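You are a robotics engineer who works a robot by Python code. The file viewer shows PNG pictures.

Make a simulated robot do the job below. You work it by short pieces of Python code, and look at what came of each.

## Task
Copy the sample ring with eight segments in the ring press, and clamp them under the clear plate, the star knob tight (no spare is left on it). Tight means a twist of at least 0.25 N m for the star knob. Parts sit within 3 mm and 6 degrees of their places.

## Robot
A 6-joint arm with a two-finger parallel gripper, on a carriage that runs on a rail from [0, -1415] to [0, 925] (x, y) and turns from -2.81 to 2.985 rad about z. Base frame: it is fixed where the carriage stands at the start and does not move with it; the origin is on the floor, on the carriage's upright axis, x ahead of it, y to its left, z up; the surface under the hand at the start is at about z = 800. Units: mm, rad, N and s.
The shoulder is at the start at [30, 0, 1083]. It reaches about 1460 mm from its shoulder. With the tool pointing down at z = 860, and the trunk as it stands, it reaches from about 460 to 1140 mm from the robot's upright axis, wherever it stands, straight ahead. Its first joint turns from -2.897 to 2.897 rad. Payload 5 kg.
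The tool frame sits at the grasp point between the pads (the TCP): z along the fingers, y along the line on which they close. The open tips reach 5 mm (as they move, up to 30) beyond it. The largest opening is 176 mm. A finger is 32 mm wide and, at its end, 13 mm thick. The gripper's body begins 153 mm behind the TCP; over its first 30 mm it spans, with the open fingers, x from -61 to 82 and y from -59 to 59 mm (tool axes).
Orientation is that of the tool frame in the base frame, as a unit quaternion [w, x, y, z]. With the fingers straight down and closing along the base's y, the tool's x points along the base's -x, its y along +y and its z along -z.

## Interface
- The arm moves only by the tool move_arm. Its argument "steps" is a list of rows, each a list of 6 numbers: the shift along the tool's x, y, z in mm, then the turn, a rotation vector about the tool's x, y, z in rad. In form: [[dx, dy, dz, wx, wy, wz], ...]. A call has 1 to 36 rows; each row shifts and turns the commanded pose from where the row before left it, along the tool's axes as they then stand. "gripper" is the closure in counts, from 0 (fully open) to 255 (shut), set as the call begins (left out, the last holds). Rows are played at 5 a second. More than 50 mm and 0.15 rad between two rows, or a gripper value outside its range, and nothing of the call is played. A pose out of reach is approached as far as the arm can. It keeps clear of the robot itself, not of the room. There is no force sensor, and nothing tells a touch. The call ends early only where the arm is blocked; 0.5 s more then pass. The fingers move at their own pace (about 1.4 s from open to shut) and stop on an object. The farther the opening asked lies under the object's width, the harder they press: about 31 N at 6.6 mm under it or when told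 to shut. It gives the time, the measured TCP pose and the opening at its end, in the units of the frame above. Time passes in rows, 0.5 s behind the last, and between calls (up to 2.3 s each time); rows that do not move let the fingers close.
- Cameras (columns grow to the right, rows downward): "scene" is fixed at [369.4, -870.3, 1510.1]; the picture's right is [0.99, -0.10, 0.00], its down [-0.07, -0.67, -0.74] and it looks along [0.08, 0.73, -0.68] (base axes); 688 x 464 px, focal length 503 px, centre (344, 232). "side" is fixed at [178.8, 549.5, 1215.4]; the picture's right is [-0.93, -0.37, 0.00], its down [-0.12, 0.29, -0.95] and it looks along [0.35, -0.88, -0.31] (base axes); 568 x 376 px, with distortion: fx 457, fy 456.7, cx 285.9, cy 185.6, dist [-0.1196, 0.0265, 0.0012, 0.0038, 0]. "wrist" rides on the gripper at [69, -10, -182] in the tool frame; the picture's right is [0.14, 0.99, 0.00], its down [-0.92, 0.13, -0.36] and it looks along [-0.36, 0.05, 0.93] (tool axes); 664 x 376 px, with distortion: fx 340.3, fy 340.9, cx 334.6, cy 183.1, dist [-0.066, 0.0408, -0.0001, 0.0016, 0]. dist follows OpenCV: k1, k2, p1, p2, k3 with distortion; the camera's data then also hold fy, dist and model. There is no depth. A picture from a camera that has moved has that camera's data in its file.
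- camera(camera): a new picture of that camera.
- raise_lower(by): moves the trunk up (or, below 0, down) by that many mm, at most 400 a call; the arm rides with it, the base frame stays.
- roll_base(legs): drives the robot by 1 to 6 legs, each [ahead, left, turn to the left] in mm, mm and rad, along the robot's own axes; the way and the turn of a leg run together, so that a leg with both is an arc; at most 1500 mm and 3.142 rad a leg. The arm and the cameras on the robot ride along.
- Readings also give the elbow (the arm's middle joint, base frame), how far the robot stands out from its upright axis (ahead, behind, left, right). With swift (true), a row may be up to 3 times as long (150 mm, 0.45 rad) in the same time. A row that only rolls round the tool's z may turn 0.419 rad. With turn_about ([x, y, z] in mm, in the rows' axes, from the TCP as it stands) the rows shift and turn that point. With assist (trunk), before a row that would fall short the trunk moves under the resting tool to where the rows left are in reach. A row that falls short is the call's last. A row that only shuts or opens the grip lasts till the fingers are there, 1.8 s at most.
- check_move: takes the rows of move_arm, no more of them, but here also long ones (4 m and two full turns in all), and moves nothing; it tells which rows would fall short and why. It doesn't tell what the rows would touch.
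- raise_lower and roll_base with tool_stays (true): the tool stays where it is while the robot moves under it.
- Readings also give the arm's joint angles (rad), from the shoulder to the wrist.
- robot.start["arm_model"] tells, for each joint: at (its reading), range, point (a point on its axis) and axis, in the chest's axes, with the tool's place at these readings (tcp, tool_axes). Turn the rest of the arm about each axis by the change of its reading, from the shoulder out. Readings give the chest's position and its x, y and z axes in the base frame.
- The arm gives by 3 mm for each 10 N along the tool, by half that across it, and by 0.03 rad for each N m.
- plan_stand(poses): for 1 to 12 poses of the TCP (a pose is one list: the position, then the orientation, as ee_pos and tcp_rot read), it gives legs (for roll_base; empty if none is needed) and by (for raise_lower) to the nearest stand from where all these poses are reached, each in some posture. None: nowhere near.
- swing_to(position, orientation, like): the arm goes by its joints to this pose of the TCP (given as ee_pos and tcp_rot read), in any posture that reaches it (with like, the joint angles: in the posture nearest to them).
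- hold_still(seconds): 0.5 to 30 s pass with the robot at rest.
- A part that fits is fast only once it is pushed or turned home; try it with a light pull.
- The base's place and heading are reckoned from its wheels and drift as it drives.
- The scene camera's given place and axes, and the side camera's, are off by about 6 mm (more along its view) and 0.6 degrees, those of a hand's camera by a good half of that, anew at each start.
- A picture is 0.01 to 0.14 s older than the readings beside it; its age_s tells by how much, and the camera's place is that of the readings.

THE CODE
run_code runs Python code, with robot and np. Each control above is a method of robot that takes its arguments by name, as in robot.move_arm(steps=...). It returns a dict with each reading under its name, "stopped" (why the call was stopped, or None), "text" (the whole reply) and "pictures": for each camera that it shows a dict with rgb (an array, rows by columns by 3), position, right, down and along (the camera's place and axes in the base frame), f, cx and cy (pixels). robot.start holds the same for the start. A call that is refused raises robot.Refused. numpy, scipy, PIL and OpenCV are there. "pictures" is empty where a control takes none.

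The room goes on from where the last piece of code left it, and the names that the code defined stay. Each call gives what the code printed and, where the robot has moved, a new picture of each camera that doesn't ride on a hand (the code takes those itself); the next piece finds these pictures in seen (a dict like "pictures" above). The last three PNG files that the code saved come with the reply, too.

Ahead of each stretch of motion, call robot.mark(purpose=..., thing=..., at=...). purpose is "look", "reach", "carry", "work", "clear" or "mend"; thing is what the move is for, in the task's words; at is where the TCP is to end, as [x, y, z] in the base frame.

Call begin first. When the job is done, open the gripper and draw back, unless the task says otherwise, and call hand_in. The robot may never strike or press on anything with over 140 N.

Request:
begin()

```text
The code runs in /workdir/runs/start0.
time: 0.0
ee_pos: [612.5, 107.4, 1104.4]
tcp_rot: [0.0, 0.0, 1.0, 0.0]
grip_width: 175.9
joint angles: [-0.182, 0.244, 0.0, 2.018, 0.0, 0.88, 0.182]
elbow: [227.4, 36.0, 1704.3]
trunk travel left (down, up): [-50.0, 300.0]
robot x, y, heading: [-1.6, 1.6, 0.003]
stands out: [675.0, 247.0, 1155.0, 1645.0]
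chest position: [0.1, 0.3, 1083.6]
chest axes: [[1.0, 0.0, 0.0], [0.0, 1.0, 0.0], [0.0, 0.0, 1.0]]
at 0 s; pictures: scene, side
```

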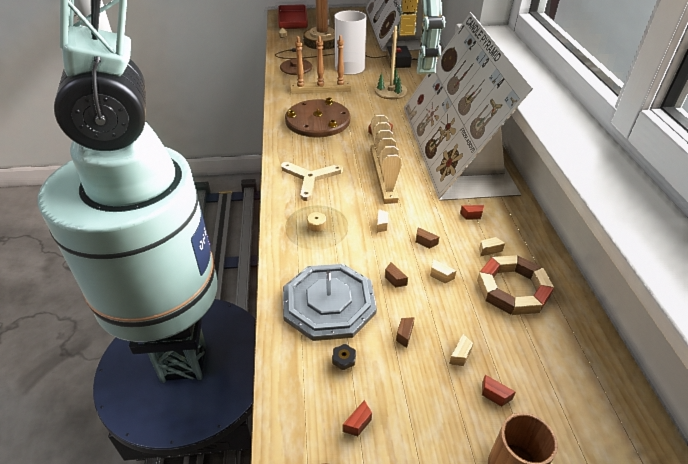

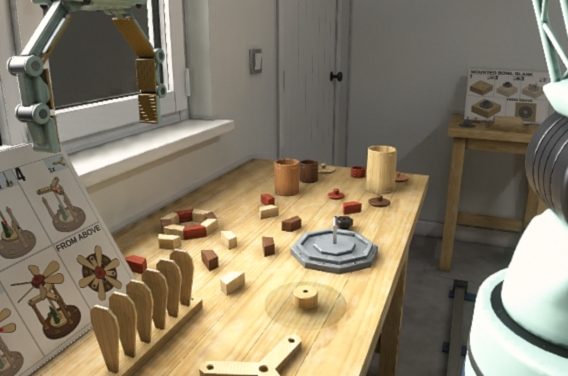

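```python
import json, cv2
from PIL import Image
s=robot.start
for k,v in s.items():
    if k!='pictures': print(k, v)
for k,v in s['pictures'].items():
    print(k,{a:b for a,b in v.items() if a!='rgb'})
w=robot.camera(camera='wrist')
print(w.keys())
print({a:b for a,b in w['pictures']['wrist'].items() if a!='rgb'})
def save(img,name,box=None,sc=1):
    im=Image.fromarray(np.asarray(img).astype(np.uint8))
    if box: im=im.crop(box)
    if sc!=1: im=im.resize((int(im.width*sc),int(im.height*sc)),Image.BICUBIC)
    im.save(name)
save(w['pictures']['wrist']['rgb'],'w0.png',sc=2)
save(s['pictures']['scene']['rgb'],'sc.png',(260,180,580,464),4)
save(s['pictures']['side']['rgb'],'sd.png',(100,140,440,376),4)
```

```text
stopped None
text time: 0.0
ee_pos: [612.5, 107.4, 1104.4]
tcp_rot: [0.0, 0.0, 1.0, 0.0]
grip_width: 175.9
joint angles: [-0.182, 0.244, 0.0, 2.018, 0.0, 0.88, 0.182]
elbow: [227.4, 36.0, 1704.3]
trunk travel left (down, up): [-50.0, 300.0]
robot x, y, heading: [-1.6, 1.6, 0.003]
stands out: [675.0, 247.0, 1155.0, 1645.0]
chest position: [0.1, 0.3, 1083.6]
chest axes: [[1.0, 0.0, 0.0], [0.0, 1.0, 0.0], [0.0, 0.0, 1.0]]
time 0.0
ee_pos [612.5, 107.4, 1104.4]
tcp_rot [0.0, 0.0, 1.0, 0.0]
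grip_width 175.9
joint angles [-0.182, 0.244, 0.0, 2.018, 0.0, 0.88, 0.182]
elbow [227.4, 36.0, 1704.3]
trunk travel left (down, up) [-50.0, 300.0]
robot x, y, heading [-1.6, 1.6, 0.003]
stands out [675.0, 247.0, 1155.0, 1645.0]
chest position [0.1, 0.3, 1083.6]
chest axes [[1.0, 0.0, 0.0], [0.0, 1.0, 0.0], [0.0, 0.0, 1.0]]
arm_model {'at': [-0.18221, 0.24365, 0.0, 2.01743, 0.0, 0.88052, 0.18221], 'range': [[-2.86234, 2.86234], [-1.46608, 2.05949], [0.0, 0.0], [0.03491, 2.56563], [-2.86234, 2.86234], [-2.00713, 2.00713], [-3.00197, 3.00197]], 'point': [[30.0, 0.0, -178.0], [30.0, 0.0, 0.0], [76.2, 8.5, 189.1], [227.1, 36.3, 619.6], [369.4, 62.5, 558.4], [612.0, 107.2, 354.7], [612.0, 107.2, 284.7]], 'axis': [[0.0, 0.0, -1.0], [-0.1812, 0.9835, 0.0], [0.0, 0.0, 0.0], [-0.1812, 0.9835, 0.0], [0.7583, 0.1397, -0.6367], [-0.1812, 0.9834, 0.0], [0.0, 0.0, -1.0]], 'slides': [False, False, False, False, False, False, False], 'tcp': [612.0, 107.2, 21.7], 'tool_axes': [[-1.0, 0.0, 0.0], [0.0, 1.0, 0.0], [0.0, 0.0, -1.0]]}
scene {'position': array([ 369.4, -870.3, 1510.1]), 'right': array([ 0.9946, -0.1037,  0.    ]), 'down': array([-0.07  , -0.6717, -0.7375]), 'along': array([ 0.0764,  0.7335, -0.6753]), 'f': 503.0, 'cx': 344.0, 'cy': 232.0, 'age_s': 0.078}
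wrist {'position': array([ 543.2,   97.9, 1287.1]), 'right': array([-0.1386,  0.9903, -0.    ]), 'down': array([0.9234, 0.1294, 0.3614]), 'along': array([ 0.358 ,  0.0501, -0.9324]), 'f': 340.3, 'cx': 334.6, 'cy': 183.1, 'fy': 340.9, 'dist': array([-0.066 ,  0.0408, -0.0001,  0.0016,  0.    ]), 'model': 'radial', 'age_s': 0.035}
side {'position': array([ 178.8,  549.5, 1215.4]), 'right': array([-0.9285, -0.3714,  0.    ]), 'down': array([-0.1159,  0.2899, -0.95  ]), 'along': array([ 0.3528, -0.8821, -0.3122]), 'f': 457.0, 'cx': 285.9, 'cy': 185.6, 'fy': 456.7, 'dist': array([-0.1196,  0.0265,  0.0012,  0.0038,  0.    ]), 'model': 'radial', 'age_s': 0.084}
dict_keys(['stopped', 'text', 'taken', 'pictures'])
{'position': array([ 543.2,   97.9, 1287.1]), 'right': array([-0.1386,  0.9903, -0.    ]), 'down': array([0.9234, 0.1294, 0.3614]), 'along': array([ 0.358 ,  0.0501, -0.9324]), 'f': 340.3, 'cx': 334.6, 'cy': 183.1, 'fy': 340.9, 'dist': array([-0.066 ,  0.0408, -0.0001,  0.0016,  0.    ]), 'model': 'radial', 'age_s': 0.035}
at 0 s; pictures: w0.png, sc.png, sd.png
```

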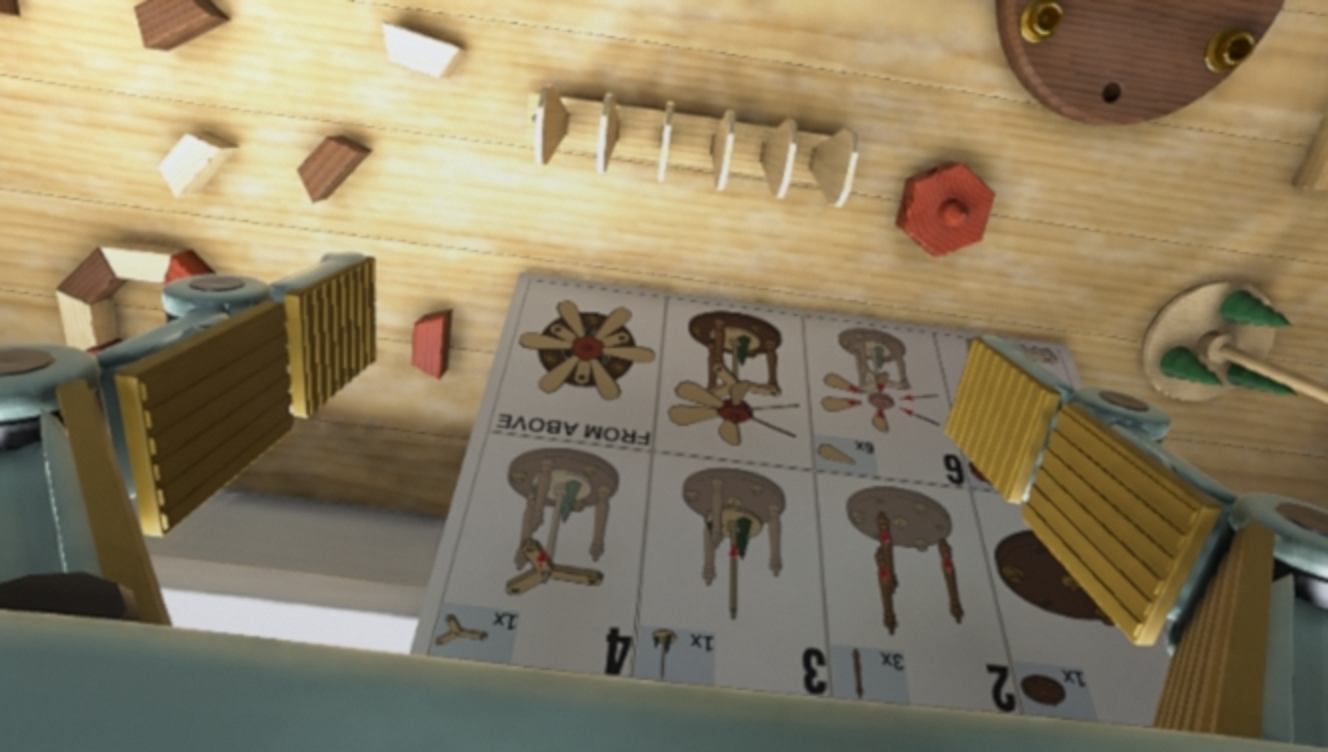

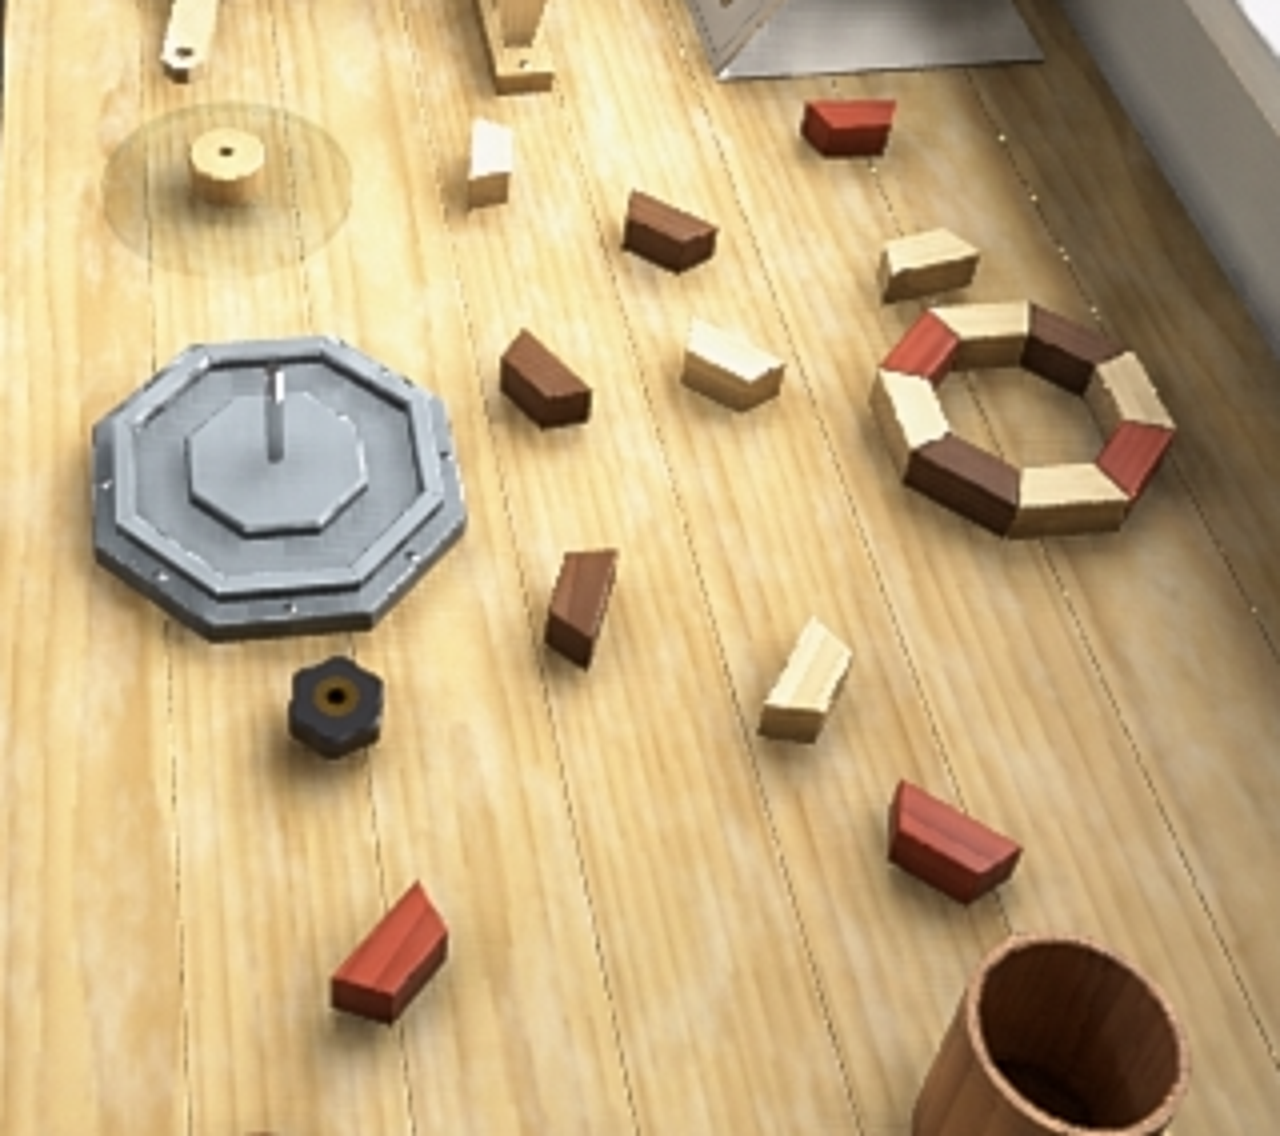

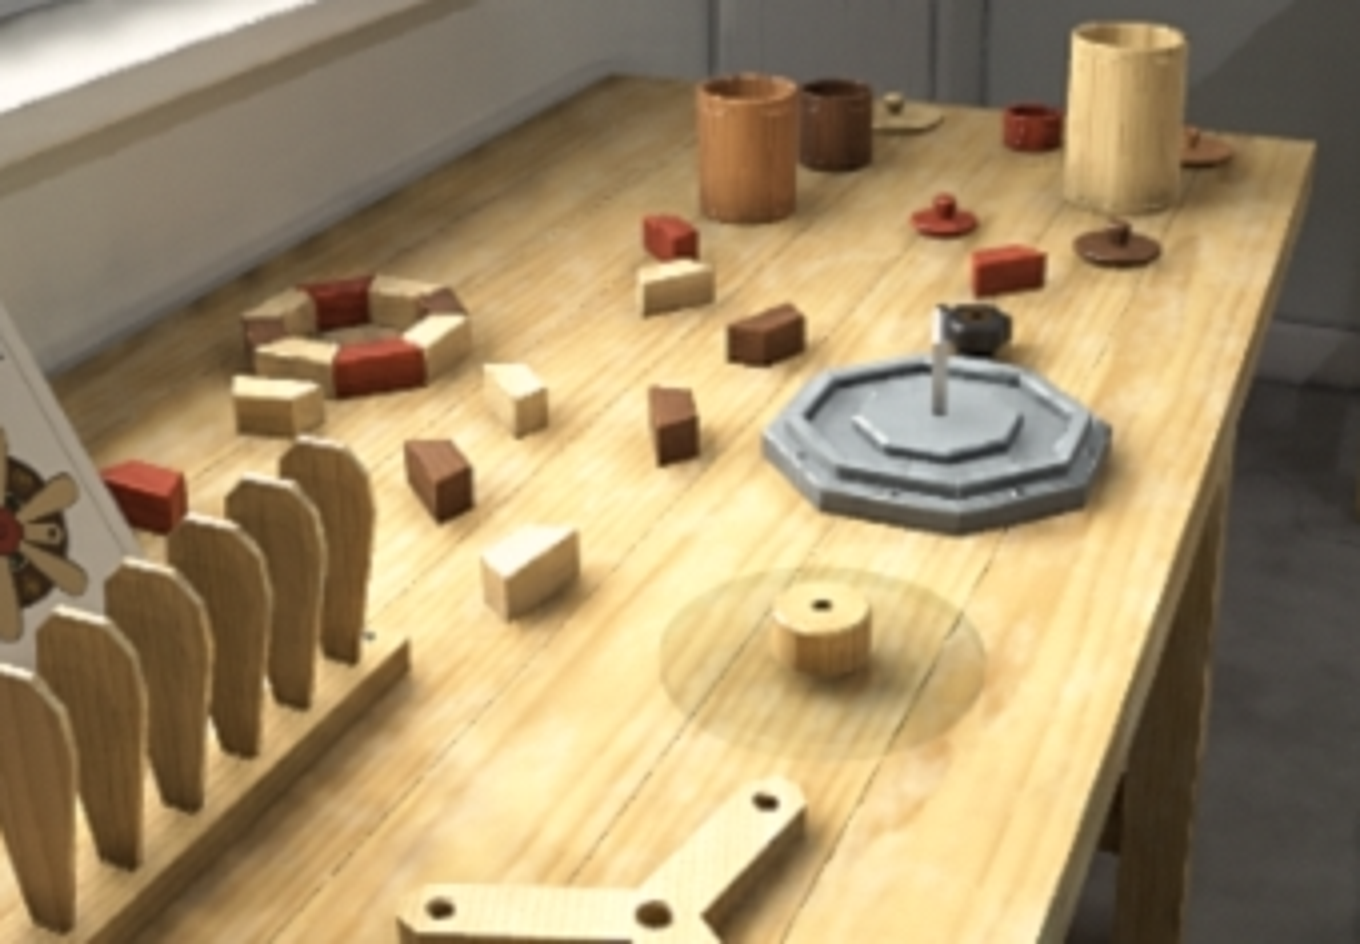

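```python
from scipy.spatial.transform import Rotation as Rot
from scipy.optimize import least_squares
np.set_printoptions(precision=2,suppress=True,linewidth=150)
def K_of(c): return np.array([[c['f'],0,c['cx']],[0,c.get('fy',c['f']),c['cy']],[0,0,1.]])
def D_of(c): return np.array(c.get('dist',np.zeros(5)),float)
def R_of(c):
    R=np.array([c['right'],c['down'],c['along']],float)
    u,_,vt=np.linalg.svd(R); return u@vt
def ray(c,uv):
    p=cv2.undistortPointsIter(np.array(uv,float).reshape(-1,1,2),K_of(c),D_of(c),None,None,(3,50,1e-9)).reshape(-1,2)
    d=np.c_[p,np.ones(len(p))]@R_of(c)
    return d/np.linalg.norm(d,axis=1)[:,None]
def onz(c,uv,z):
    d=ray(c,uv); o=np.array(c['position'],float)
    r=o+d*((z-o[2])/d[:,2])[:,None]
    return r[0] if np.ndim(uv)==1 else r
def proj(c,P):
    P=np.array(P,float); one=P.ndim==1
    q=(P.reshape(-1,3)-c['position'])@R_of(c).T
    x=q[:,0]/q[:,2]; y=q[:,1]/q[:,2]; k1,k2,p1,p2,k3=D_of(c); r2=x*x+y*y
    f=1+k1*r2+k2*r2*r2+k3*r2**3
    xd=x*f+2*p1*x*y+p2*(r2+2*x*x); yd=y*f+p1*(r2+2*y*y)+2*p2*x*y
    r=np.c_[c['f']*xd+c['cx'],c.get('fy',c['f'])*yd+c['cy']]
    return r[0] if one else r
def tri(obs):
    A=np.zeros((3,3));b=np.zeros(3)
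    for c,uv in obs:
        d=ray(c,uv)[0]; M=np.eye(3)-np.outer(d,d); A+=M; b+=M@c['position']
    P=np.linalg.solve(A,b)
    return P,[np.round(proj(c,P)-uv,1) for c,uv in obs]
SC0=s['pictures']['scene']; SD0=s['pictures']['side']; W0=w['pictures']['wrist']
sc=lambda u,v:np.array([260+(u+.5)/4-.5,180+(v+.5)/4-.5])
sd=lambda u,v:np.array([100+(u+.5)/4-.5,140+(v+.5)/4-.5])
for n,a,b in [('plate hole',(226,152),(822,605)),('rod base',(275,458),(939,412)),('rod top',(275,368),(940,308)),('knob',(336,696),(977,314)),('Y end',(184,53),(765,801))]:
    print(n,tri([(SC0,sc(*a)),(SD0,sd(*b))]))
for n,a in dict(L1=(490,148),B1=(670,218),R1=(848,113),L2=(928,252),B2=(545,365),L3=(730,350),B3=(585,590),L4=(808,668),R2=(955,828),R3=(392,940),ring=(1025,400)).items():
    print(n,onz(SC0,sc(*a),822))
save(SC0['rgb'],'a.png',(270,190,410,380),7)
save(SC0['rgb'],'b.png',(400,190,570,330),7)
save(SD0['rgb'],'c.png',(250,200,400,340),7)
```

```text
plate hole (array([393.3 , -69.28, 818.84]), [array([-0.3,  0.1]), array([-0.4, -0.1])])
rod base (array([ 402.66, -276.11,  813.43]), [array([-0.2,  0.1]), array([-0.1, -0. ])])
rod top (array([ 403.89, -274.71,  871.16]), [array([-0.2,  0.1]), array([-0.2, -0.1])])
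knob (array([ 417.16, -405.82,  815.91]), [array([-0.,  0.]), array([-0., -0.])])
Y end (array([375.96,  38.95, 802.03]), [array([-0.1,  0.1]), array([-0.2, -0.1])])
L1 [531.7  -83.74 822.  ]
B1 [ 613.33 -146.59  822.  ]
R1 [726.54 -75.24 822.  ]
L2 [ 734.77 -184.19  822.  ]
B2 [ 532.52 -239.9   822.  ]
L3 [ 620.82 -239.41  822.  ]
B3 [ 526.09 -368.88  822.  ]
L4 [ 608.51 -416.5   822.  ]
R2 [ 644.14 -492.53  822.  ]
R3 [ 426.28 -515.09  822.  ]
ring [ 747.69 -284.38  822.  ]
at 0 s; pictures: a.png, b.png, c.png
```

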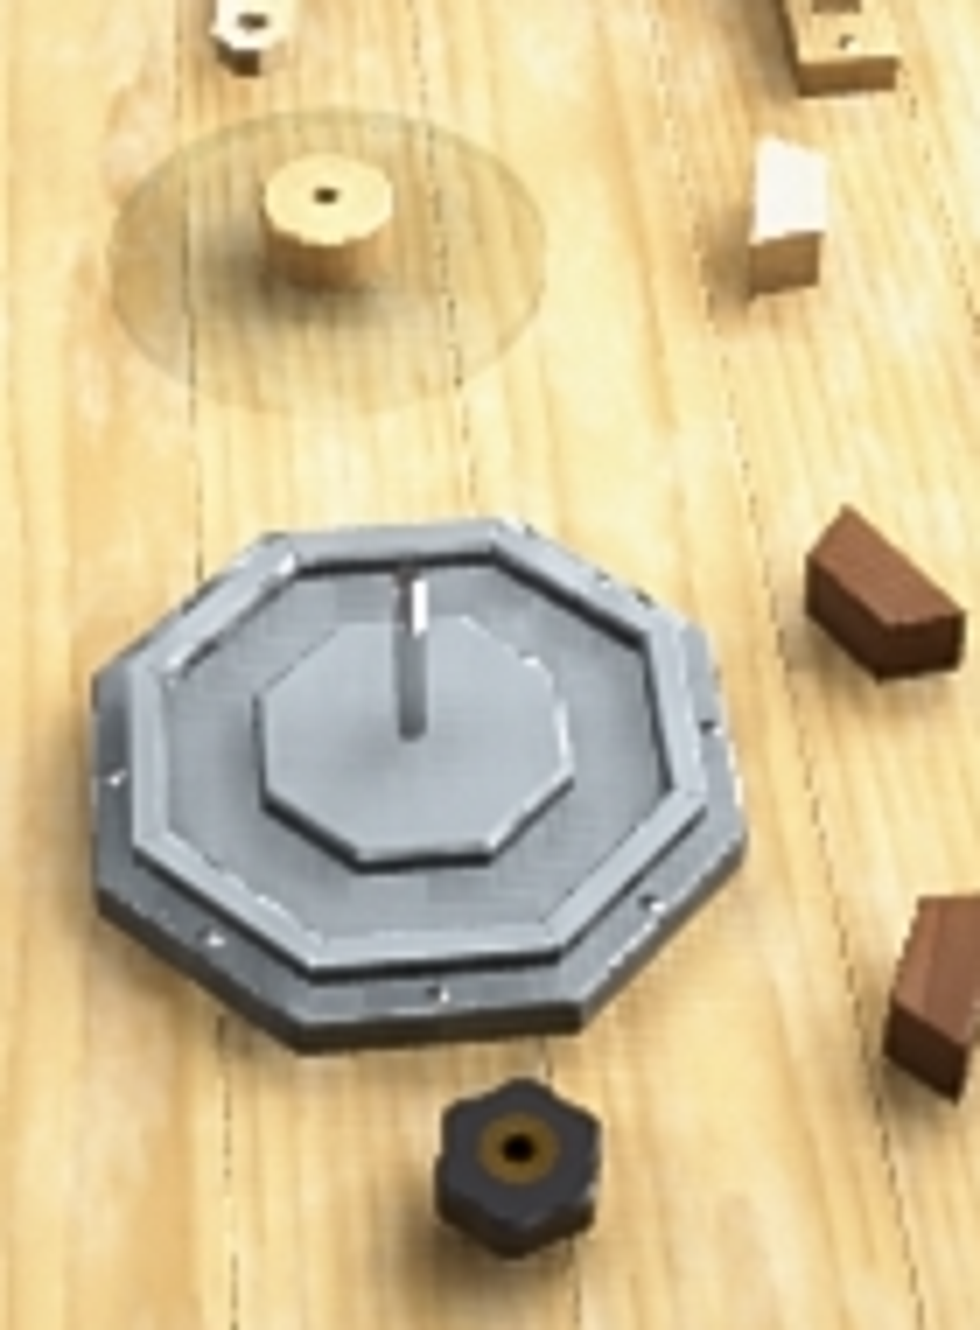

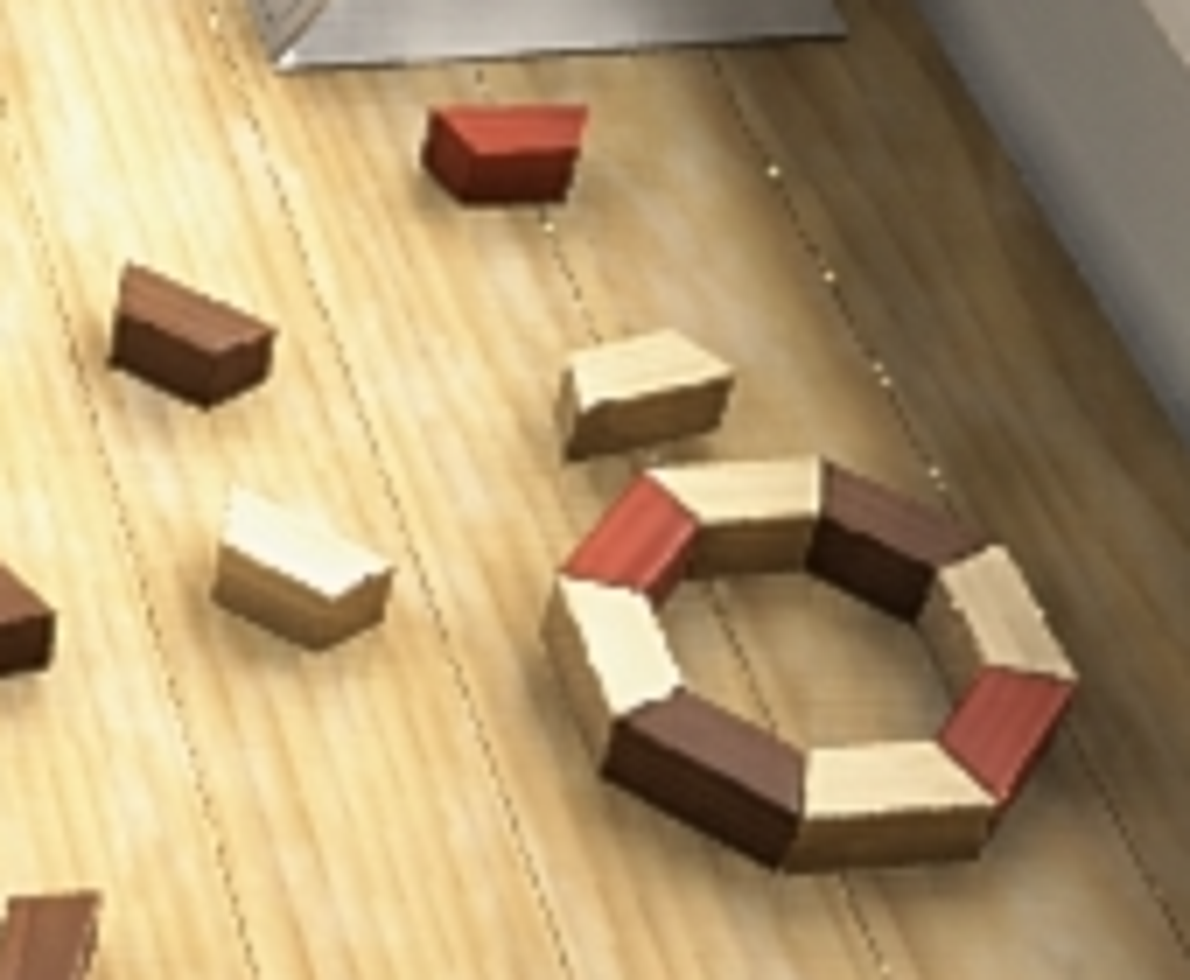

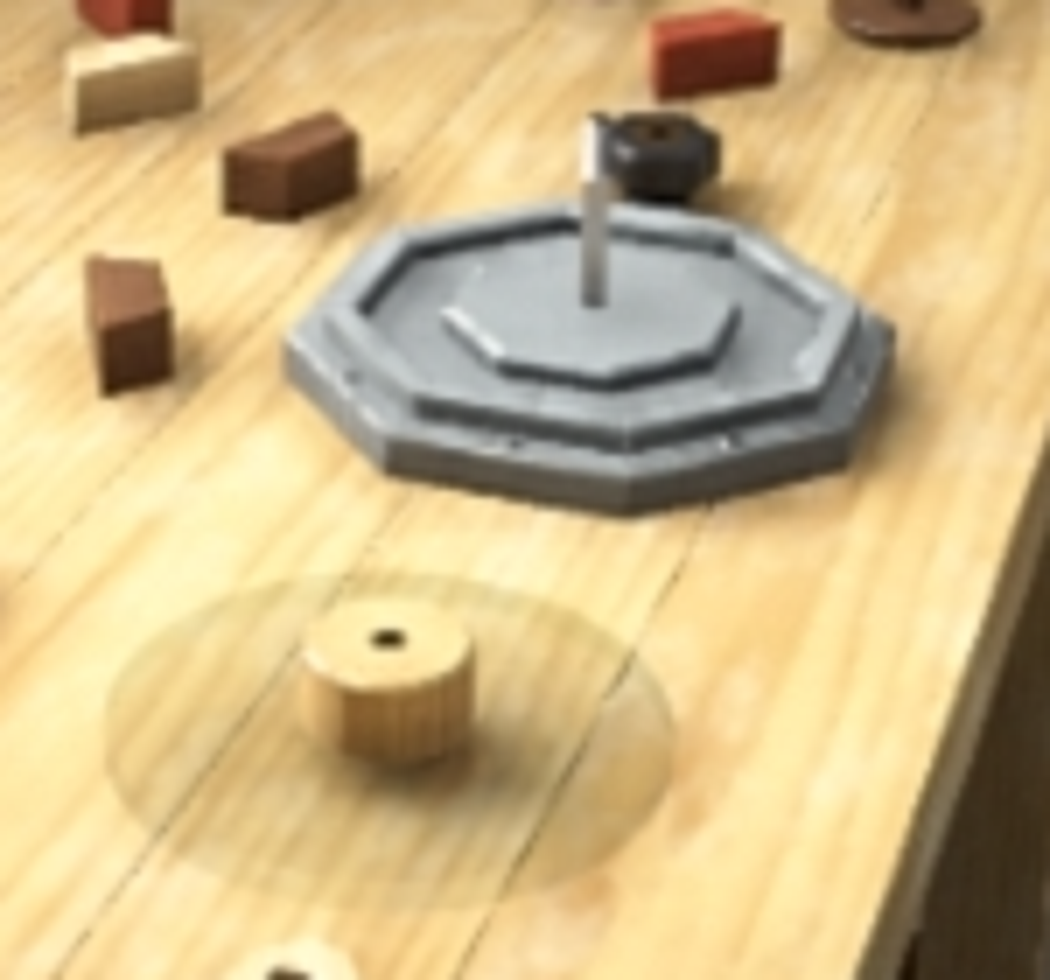

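```python
cor=dict(L1=[(476,119),(470,180),(512,170),(512,128)],B1=[(634,190),(717,228),(682,243),(628,217)],R1=[(806,100),(896,100),(888,126),(830,128)],
L2=[(892,274),(980,254),(944,227),(884,245)],B2=[(524,328),(591,388),(546,398),(501,357)],L3=[(694,319),(784,364),(749,380),(686,350)],
B3=[(618,548),(592,636),(547,617),(567,551)],L4=[(815,617),(762,706),(820,711),(852,652)],R2=[(904,779),(1021,848),(975,874),(892,826)],R3=[(418,880),(332,981),(394,993),(448,932)])
seg={}
for n,cs in cor.items():
    P=np.array([onz(SC0,sc(*a),815) for a in cs])
    c=P.mean(0); o=(P[0]+P[1])/2-(P[2]+P[3])/2
    t=(P[1]-P[0])+(P[2]-P[3]); t/=np.linalg.norm(t); nn=np.array([t[1],-t[0],0]); nn*=np.sign(nn@o)
    seg[n]=np.array([c[0],c[1],np.arctan2(nn[1],nn[0])])
    print(n,c,'out dir %.1f'%np.degrees(seg[n][2]),'Lo %.1f Li %.1f w %.1f'%(np.linalg.norm(P[1]-P[0]),np.linalg.norm(P[2]-P[3]),nn@o))
b7=lambda u,v:np.array([400+(u+.5)/7-.5,190+(v+.5)/7-.5])
a7=lambda u,v:np.array([270+(u+.5)/7-.5,190+(v+.5)/7-.5])
def octa(P):
    c=P.mean(0); d=P-c; r=np.hypot(d[:,0],d[:,1]); a=np.degrees(np.arctan2(d[:,1],d[:,0]))
    print(c,'apothem',r*np.cos(np.pi/8),'ang',(a-22.5+22.5)%45-22.5)
octa(np.array([onz(SC0,b7(*a),815) for a in [(647,467),(822,456),(1000,545),(1076,679),(998,803),(803,818),(612,720),(560,576)]]))
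octa(np.array([onz(SC0,b7(*a),815) for a in [(698,524),(820,517),(938,572),(985,665),(938,741),(806,750),(680,688),(648,592)]]))
octa(np.array([onz(SC0,a7(*a),813) for a in [(340,620),(466,615),(555,678),(572,775),(493,852),(358,858),(266,795),(258,698)]]))
octa(np.array([onz(SC0,a7(*a),813) for a in [(275,535),(505,520),(680,630),(706,805),(565,955),(310,970),(135,848),(130,665)]]))
def qdown(yaw):
    # yaw: direction of the tool's y axis in the base frame
    y=np.array([np.cos(yaw),np.sin(yaw),0]);z=np.array([0,0,-1.]);x=np.cross(y,z)
    q=Rot.from_matrix(np.c_[x,y,z]).as_quat(); return [float(q[3]),*map(float,q[:3])]
poses=[[393,-69,810]+qdown(np.pi/2),[393,-69,900]+qdown(np.pi/2),[350,-270,820]+qdown(0),[350,-270,900]+qdown(0),[426,-515,810]+qdown(2.3),[735,-184,810]+qdown(1.7)]
print(robot.plan_stand(poses=poses))
```

```text
L1 [534.56 -76.57 815.  ] out dir 168.7 Lo 49.7 Li 34.1 w 20.5
B1 [ 613.06 -139.92  815.  ] out dir 47.1 Lo 48.4 Li 31.6 w 20.0
R1 [733.82 -67.87 815.  ] out dir 85.2 Lo 48.9 Li 31.4 w 22.8
L2 [ 737.55 -175.55  815.  ] out dir -76.9 Lo 49.0 Li 35.6 w 21.4
B2 [ 531.66 -234.76  815.  ] out dir 30.4 Lo 48.3 Li 32.5 w 21.1
L3 [ 621.93 -234.81  815.  ] out dir 47.3 Lo 48.7 Li 33.2 w 19.7
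B3 [ 526.34 -362.23  815.  ] out dir -24.4 Lo 48.3 Li 36.3 w 20.3
L4 [ 612.39 -413.42  815.  ] out dir 140.7 Lo 52.3 Li 33.7 w 20.1
R2 [ 643.63 -489.73  815.  ] out dir 46.8 Lo 48.4 Li 33.7 w 21.1
R3 [ 428.93 -513.92  815.  ] out dir 134.2 Lo 51.0 Li 30.9 w 20.6
[ 751.56 -277.57  815.  ] apothem [62.42 61.9  60.73 61.59 62.22 61.79 62.79 61.05] ang [-1.14  0.35 -1.05  0.97 -0.3   0.31 -0.43  0.03]
[ 751.51 -277.93  815.  ] apothem [40.88 39.65 40.56 40.39 41.21 40.12 41.56 39.77] ang [ 1.08  0.06 -0.44 -0.3   1.54 -0.   -1.13 -1.46]
[ 403.38 -276.45  813.  ] apothem [41.23 40.15 38.23 39.71 40.36 39.14 38.93 39.38] ang [-1.13 -0.96 -0.83 -1.91 -0.1  -1.25  0.13 -0.19]
[ 403.35 -276.21  813.  ] apothem [74.71 73.75 72.7  72.35 74.11 72.43 72.39 72.68] ang [ 0.67 -0.51 -1.36 -1.03  0.25 -0.79  0.08 -0.81]
{'stopped': None, 'text': 'legs: [[0.0, 225.2, 0.0]]\nby: 0.0', 'legs': [[0.0, 225.2, 0.0]], 'by': 0.0, 'pictures': {}}
at 0 s; pictures: scene, side
```

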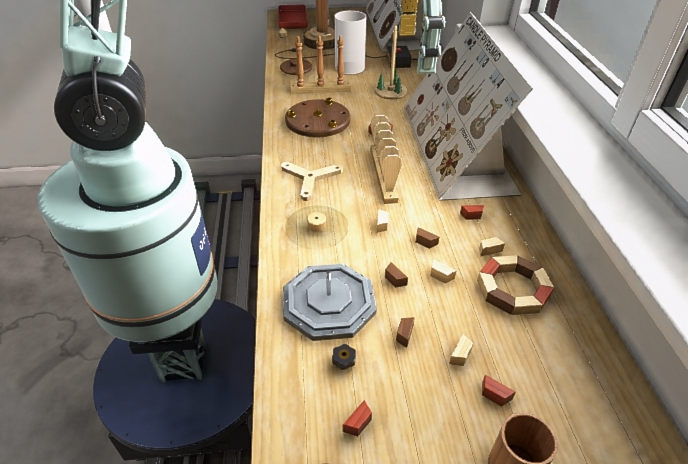

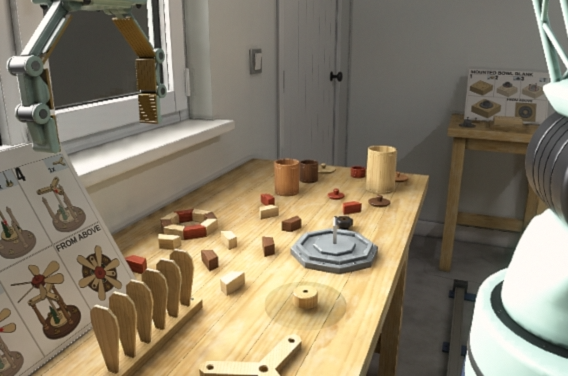

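```python
LOG=[]
def Rq(q): return Rot.from_quat([q[1],q[2],q[3],q[0]]).as_matrix()
def Rdown(yaw):
    y=np.array([np.cos(yaw),np.sin(yaw),0]);z=np.array([0,0,-1.]);return np.c_[np.cross(y,z),y,z]
def show(r):
    R=Rq(r['tcp_rot'])
    print('t',r['time'],'pos',r['ee_pos'],'yaw %.2f'%np.degrees(np.arctan2(R[1,1],R[0,1])),'tilt',np.degrees(R[:2,2]),'grip',r['grip_width'],'j',r['joint angles'],'stopped',r['stopped'])
robot.mark(purpose='reach',thing='brown segment',at=[532,-235,835])
r=robot.roll_base(legs=[[0,240,0]],tool_stays=True)
print(r['text']); show(r)
w=robot.camera(camera='wrist'); W1=w['pictures']['wrist']; print(w['text'],w['taken'])
print({a:b for a,b in W1.items() if a!='rgb'})
save(W1['rgb'],'w.png',sc=2)
```

```text
time: 5.4
ee_pos: [611.4, 108.4, 1105.3]
tcp_rot: [0.0, -0.003, 1.0, -0.001]
grip_width: 175.9
joint angles: [0.223, 0.251, 0.0, 2.007, 0.0, 0.885, -0.225]
elbow: [230.6, 192.8, 1702.0]
trunk travel left (down, up): [-50.0, 300.0]
robot x, y, heading: [-1.3, 236.6, 0.005]
stands out: [676.0, 247.0, 916.0, 1885.0]
chest position: [-0.1, 240.1, 1083.5]
chest axes: [[1.0, 0.0037, 0.0], [-0.0037, 1.0, -0.0001], [0.0, 0.0001, 1.0]]
t 5.4 pos [611.4, 108.4, 1105.3] yaw 90.34 tilt [ 0.   -0.11] grip 175.9 j [0.223, 0.251, 0.0, 2.007, 0.0, 0.885, -0.225] stopped None
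taken 
{'position': array([ 543.3,  100.2, 1287. ]), 'right': array([-0.14,  0.99,  0.  ]), 'down': array([0.92, 0.13, 0.36]), 'along': array([ 0.36,  0.05, -0.93]), 'f': 340.3, 'cx': 334.6, 'cy': 183.1, 'fy': 340.9, 'dist': array([-0.07,  0.04, -0.  ,  0.  ,  0.  ]), 'model': 'radial', 'age_s': 0.048}
at 5 s; pictures: scene, side, w.png
```

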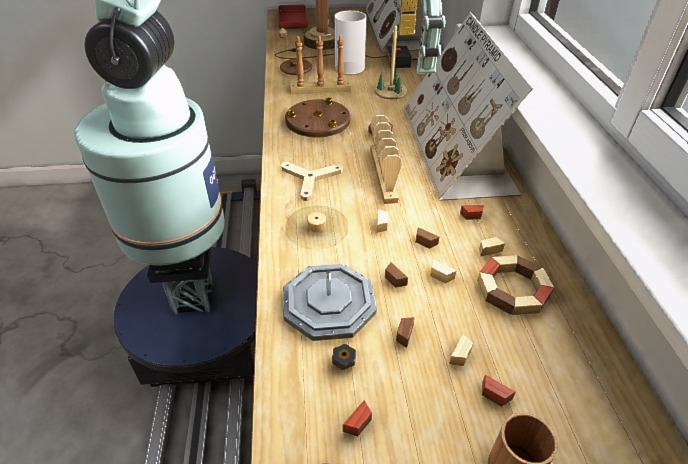

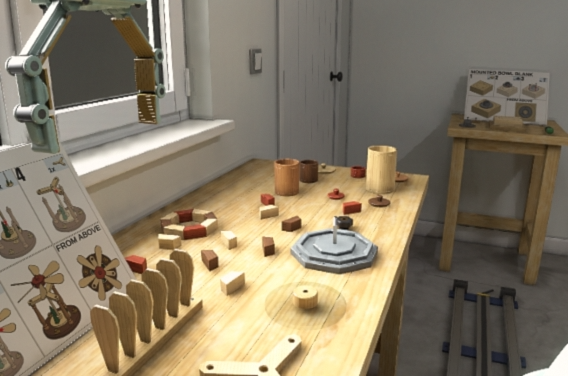

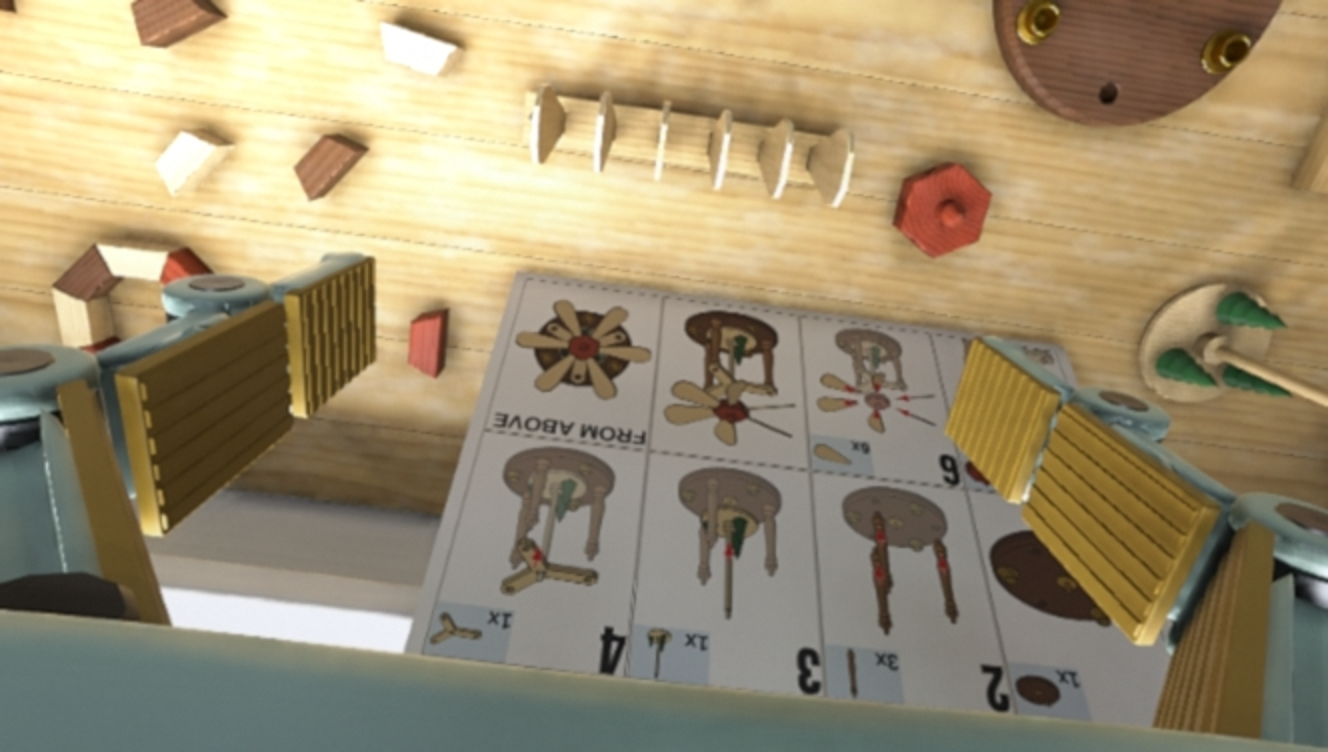

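```python
class St: pass
S=St(); S.p=np.array(r['ee_pos'],float); S.R=Rq(r['tcp_rot']); S.yaw=np.arctan2(S.R[1,1],S.R[0,1]); S.r=r
def rounded(pts,rad):
    pts=[np.array(p,float) for p in pts]; out=[pts[0]]
    for i in range(1,len(pts)-1):
        a,b,c=pts[i-1:i+2]; la=np.linalg.norm(b-a); lc=np.linalg.norm(c-b)
        if la<1e-6 or lc<1e-6: continue
        ra=min(rad,la*(0.5 if i>1 else 0.6)); rc=min(rad,lc*(0.5 if i<len(pts)-2 else 0.6))
        p0=b+(a-b)/la*ra; p1=b+(c-b)/lc*rc
        for t in np.linspace(0,1,15): out.append((1-t)**2*p0+2*t*(1-t)*b+t*t*p1)
    out.append(pts[-1]); return np.array(out)
def plan(pts,yaw,vmax=42,wmax=0.135,rad=35,turn=(0.0,1.0),acc=14,Rend=None,nmin=1):
    """smooth rows from the commanded pose through pts; yaw (deg, unwrapped) is turned within the path fraction 'turn'"""
    P=rounded([S.p]+list(pts),rad); d=np.r_[0,np.cumsum(np.linalg.norm(np.diff(P,axis=0),axis=1))]
    L=d[-1]; u=np.linspace(0,1,801)
    X=np.array([np.interp(u*L,d,P[:,k]) for k in range(3)]).T
    g=np.clip((u-turn[0])/(turn[1]-turn[0]),0,1); g=0.5*g+0.5*g*g*(3-2*g)
    y1=np.radians(yaw); Y=S.yaw+(y1-S.yaw)*g
    cost=np.maximum(np.linalg.norm(np.diff(X,axis=0),axis=1)/vmax,np.abs(np.diff(Y))/wmax)+1e-9
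    c=np.r_[0,np.cumsum(cost)]; T=c[-1]
    ramp=min(vmax/acc,2.5); n=max(nmin,int(np.ceil(T+min(ramp,T))))
    k=np.arange(n)+.5; v=np.minimum(1,np.minimum(k,n-k)/ramp); v=v/v.sum()*T
    uu=np.interp(np.cumsum(v),c,u)
    t0=Rot.from_matrix(S.R@Rdown(S.yaw).T).as_rotvec()
    t1=np.zeros(3) if Rend is None else np.array(Rend,float)
    poses=[]
    for a in uu:
        p=np.array([np.interp(a,u,X[:,j]) for j in range(3)]); yy=np.interp(a,u,Y)
        poses.append((p,Rot.from_rotvec(t0*(1-a)+t1*a).as_matrix()@Rdown(yy),yy))
    return poses
def rows_of(poses):
    p,R=S.p,S.R; rows=[]
    for q,Q,_ in poses:
        rows.append([*map(float,R.T@(q-p)),*map(float,Rot.from_matrix(R.T@Q).as_rotvec())]); p,R=q,Q
    return rows
def play(poses,grip=None):
    for i in range(0,len(poses),36):
        part=poses[i:i+36]; kw={} if grip is None else dict(gripper=int(grip))
        r=robot.move_arm(steps=rows_of(part),**kw)
        S.p,S.R,S.yaw=part[-1]; S.r=r; LOG.append((S.p.copy(),S.yaw,r['ee_pos'],r['tcp_rot'],r['joint angles'],r['grip_width']))
        if r['stopped']: print('STOPPED',r['text']); break
    print('cmd',S.p,'%.2f'%np.degrees(S.yaw),'rows',len(poses),end=' | '); show(r); return r
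def go(pts,yaw=None,grip=None,**kw):
    return play(plan(pts,np.degrees(S.yaw) if yaw is None else yaw,**kw),grip)
def grip(g,n=1): return play([(S.p,S.R,S.yaw)]*n,g)
PICS={}
def snap(name,sc=2):
    c=dict(robot.camera(camera='wrist')['pictures']['wrist']); c['r']={k:v for k,v in S.r.items() if k!='pictures'}; c['cmd']=(S.p.copy(),S.R.copy())
    PICS[name]=c
    if sc: save(c['rgb'],'w.png',sc=sc)
    return c
ps=plan([(560,-130,1040),(532,-235,940)],30.4,rad=120)
print(robot.check_move(steps=rows_of(ps))['text'])
r=play(ps,200)
print(r['pictures'].keys())
c=snap('B2a')
```

```text
every row is in reach
cmd [ 532. -235.  940.] 30.40 rows 12 | t 8.3 pos [531.9, -233.2, 938.6] yaw 30.00 tilt [-0.28  0.43] grip 38.3 j [0.759, 0.538, 0.0, 1.951, 0.003, 0.66, 0.288] stopped None
dict_keys([])
at 8 s; pictures: scene, side, w.png
```

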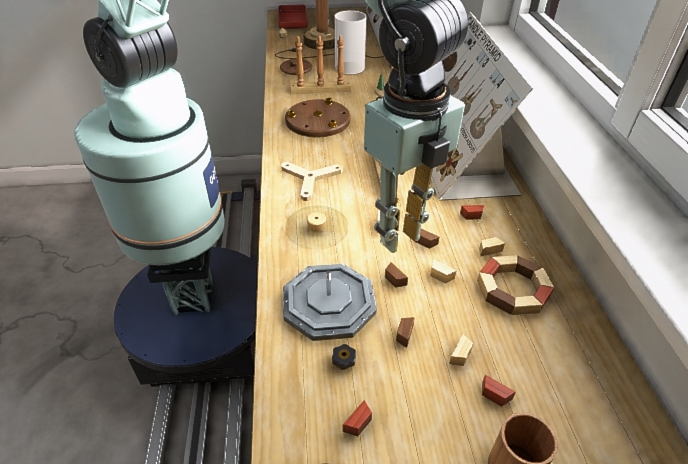

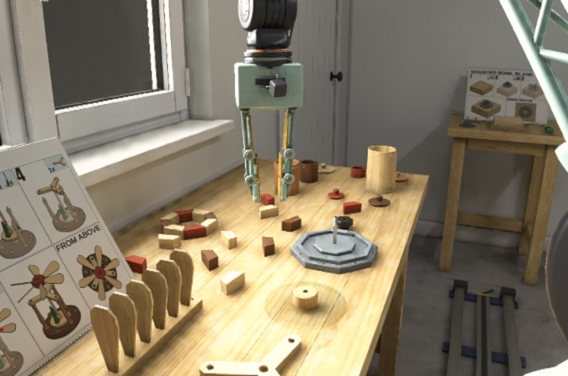

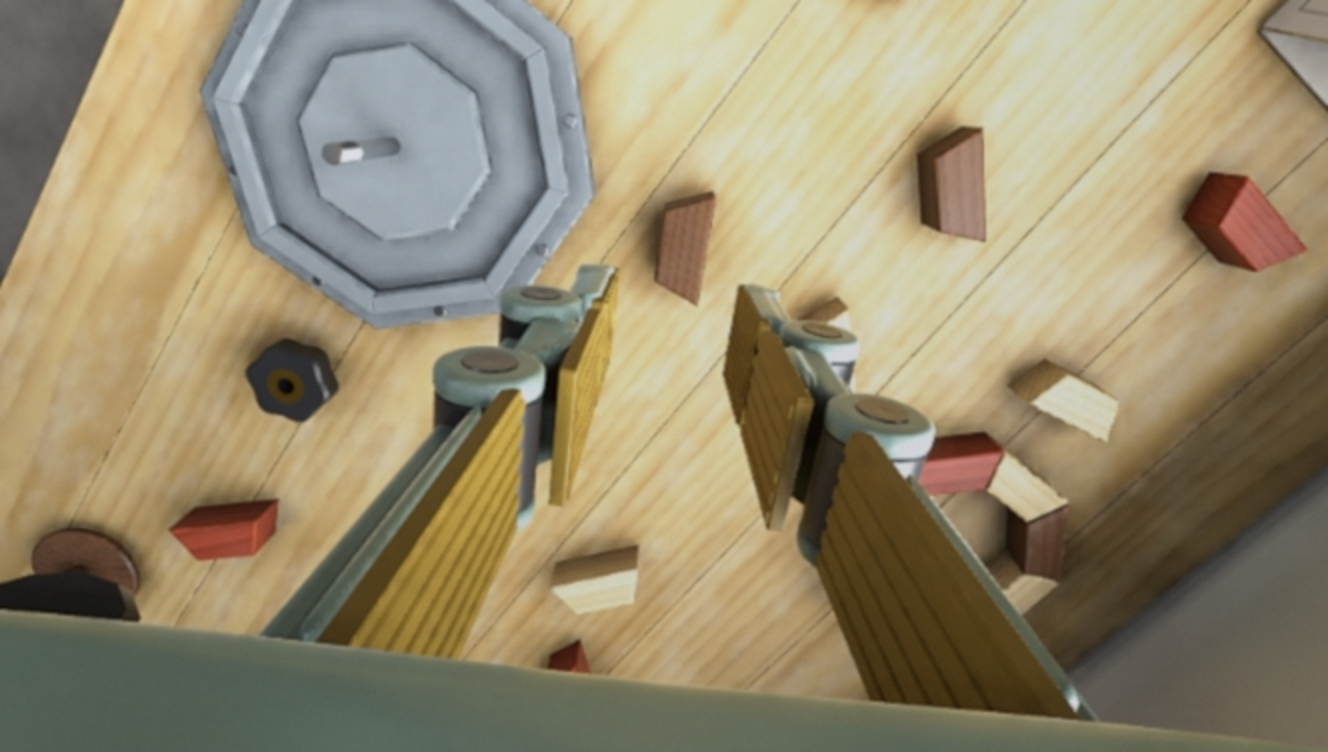

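```python
c=PICS['B2a']; SC1=seen['scene']; SD1=seen['side']
save(c['rgb'],'a.png',(90,0,310,220),6)
save(c['rgb'],'b.png',(240,60,500,280),5)
im=np.hstack([cv2.resize(SC1['rgb'][170:270,360:450],None,fx=8,fy=8,interpolation=cv2.INTER_CUBIC),cv2.resize(SD1['rgb'][120:220,225:315],None,fx=8,fy=8,interpolation=cv2.INTER_CUBIC)])
save(im,'c.png')
for k in ['position','right','down','along']: print(k,list(c[k]))
print(c['r']['tcp_rot'])
```

```text
position [np.float64(491.3), np.float64(-179.9), np.float64(1121.6)]
right [np.float64(0.788), np.float64(0.6157), np.float64(0.0012)]
down [np.float64(0.5751), np.float64(-0.7366), np.float64(0.3558)]
along [np.float64(0.2199), np.float64(-0.2797), np.float64(-0.9345)]
[-0.004, 0.5, 0.866, 0.002]
at 8 s; pictures: a.png, b.png, c.png
```

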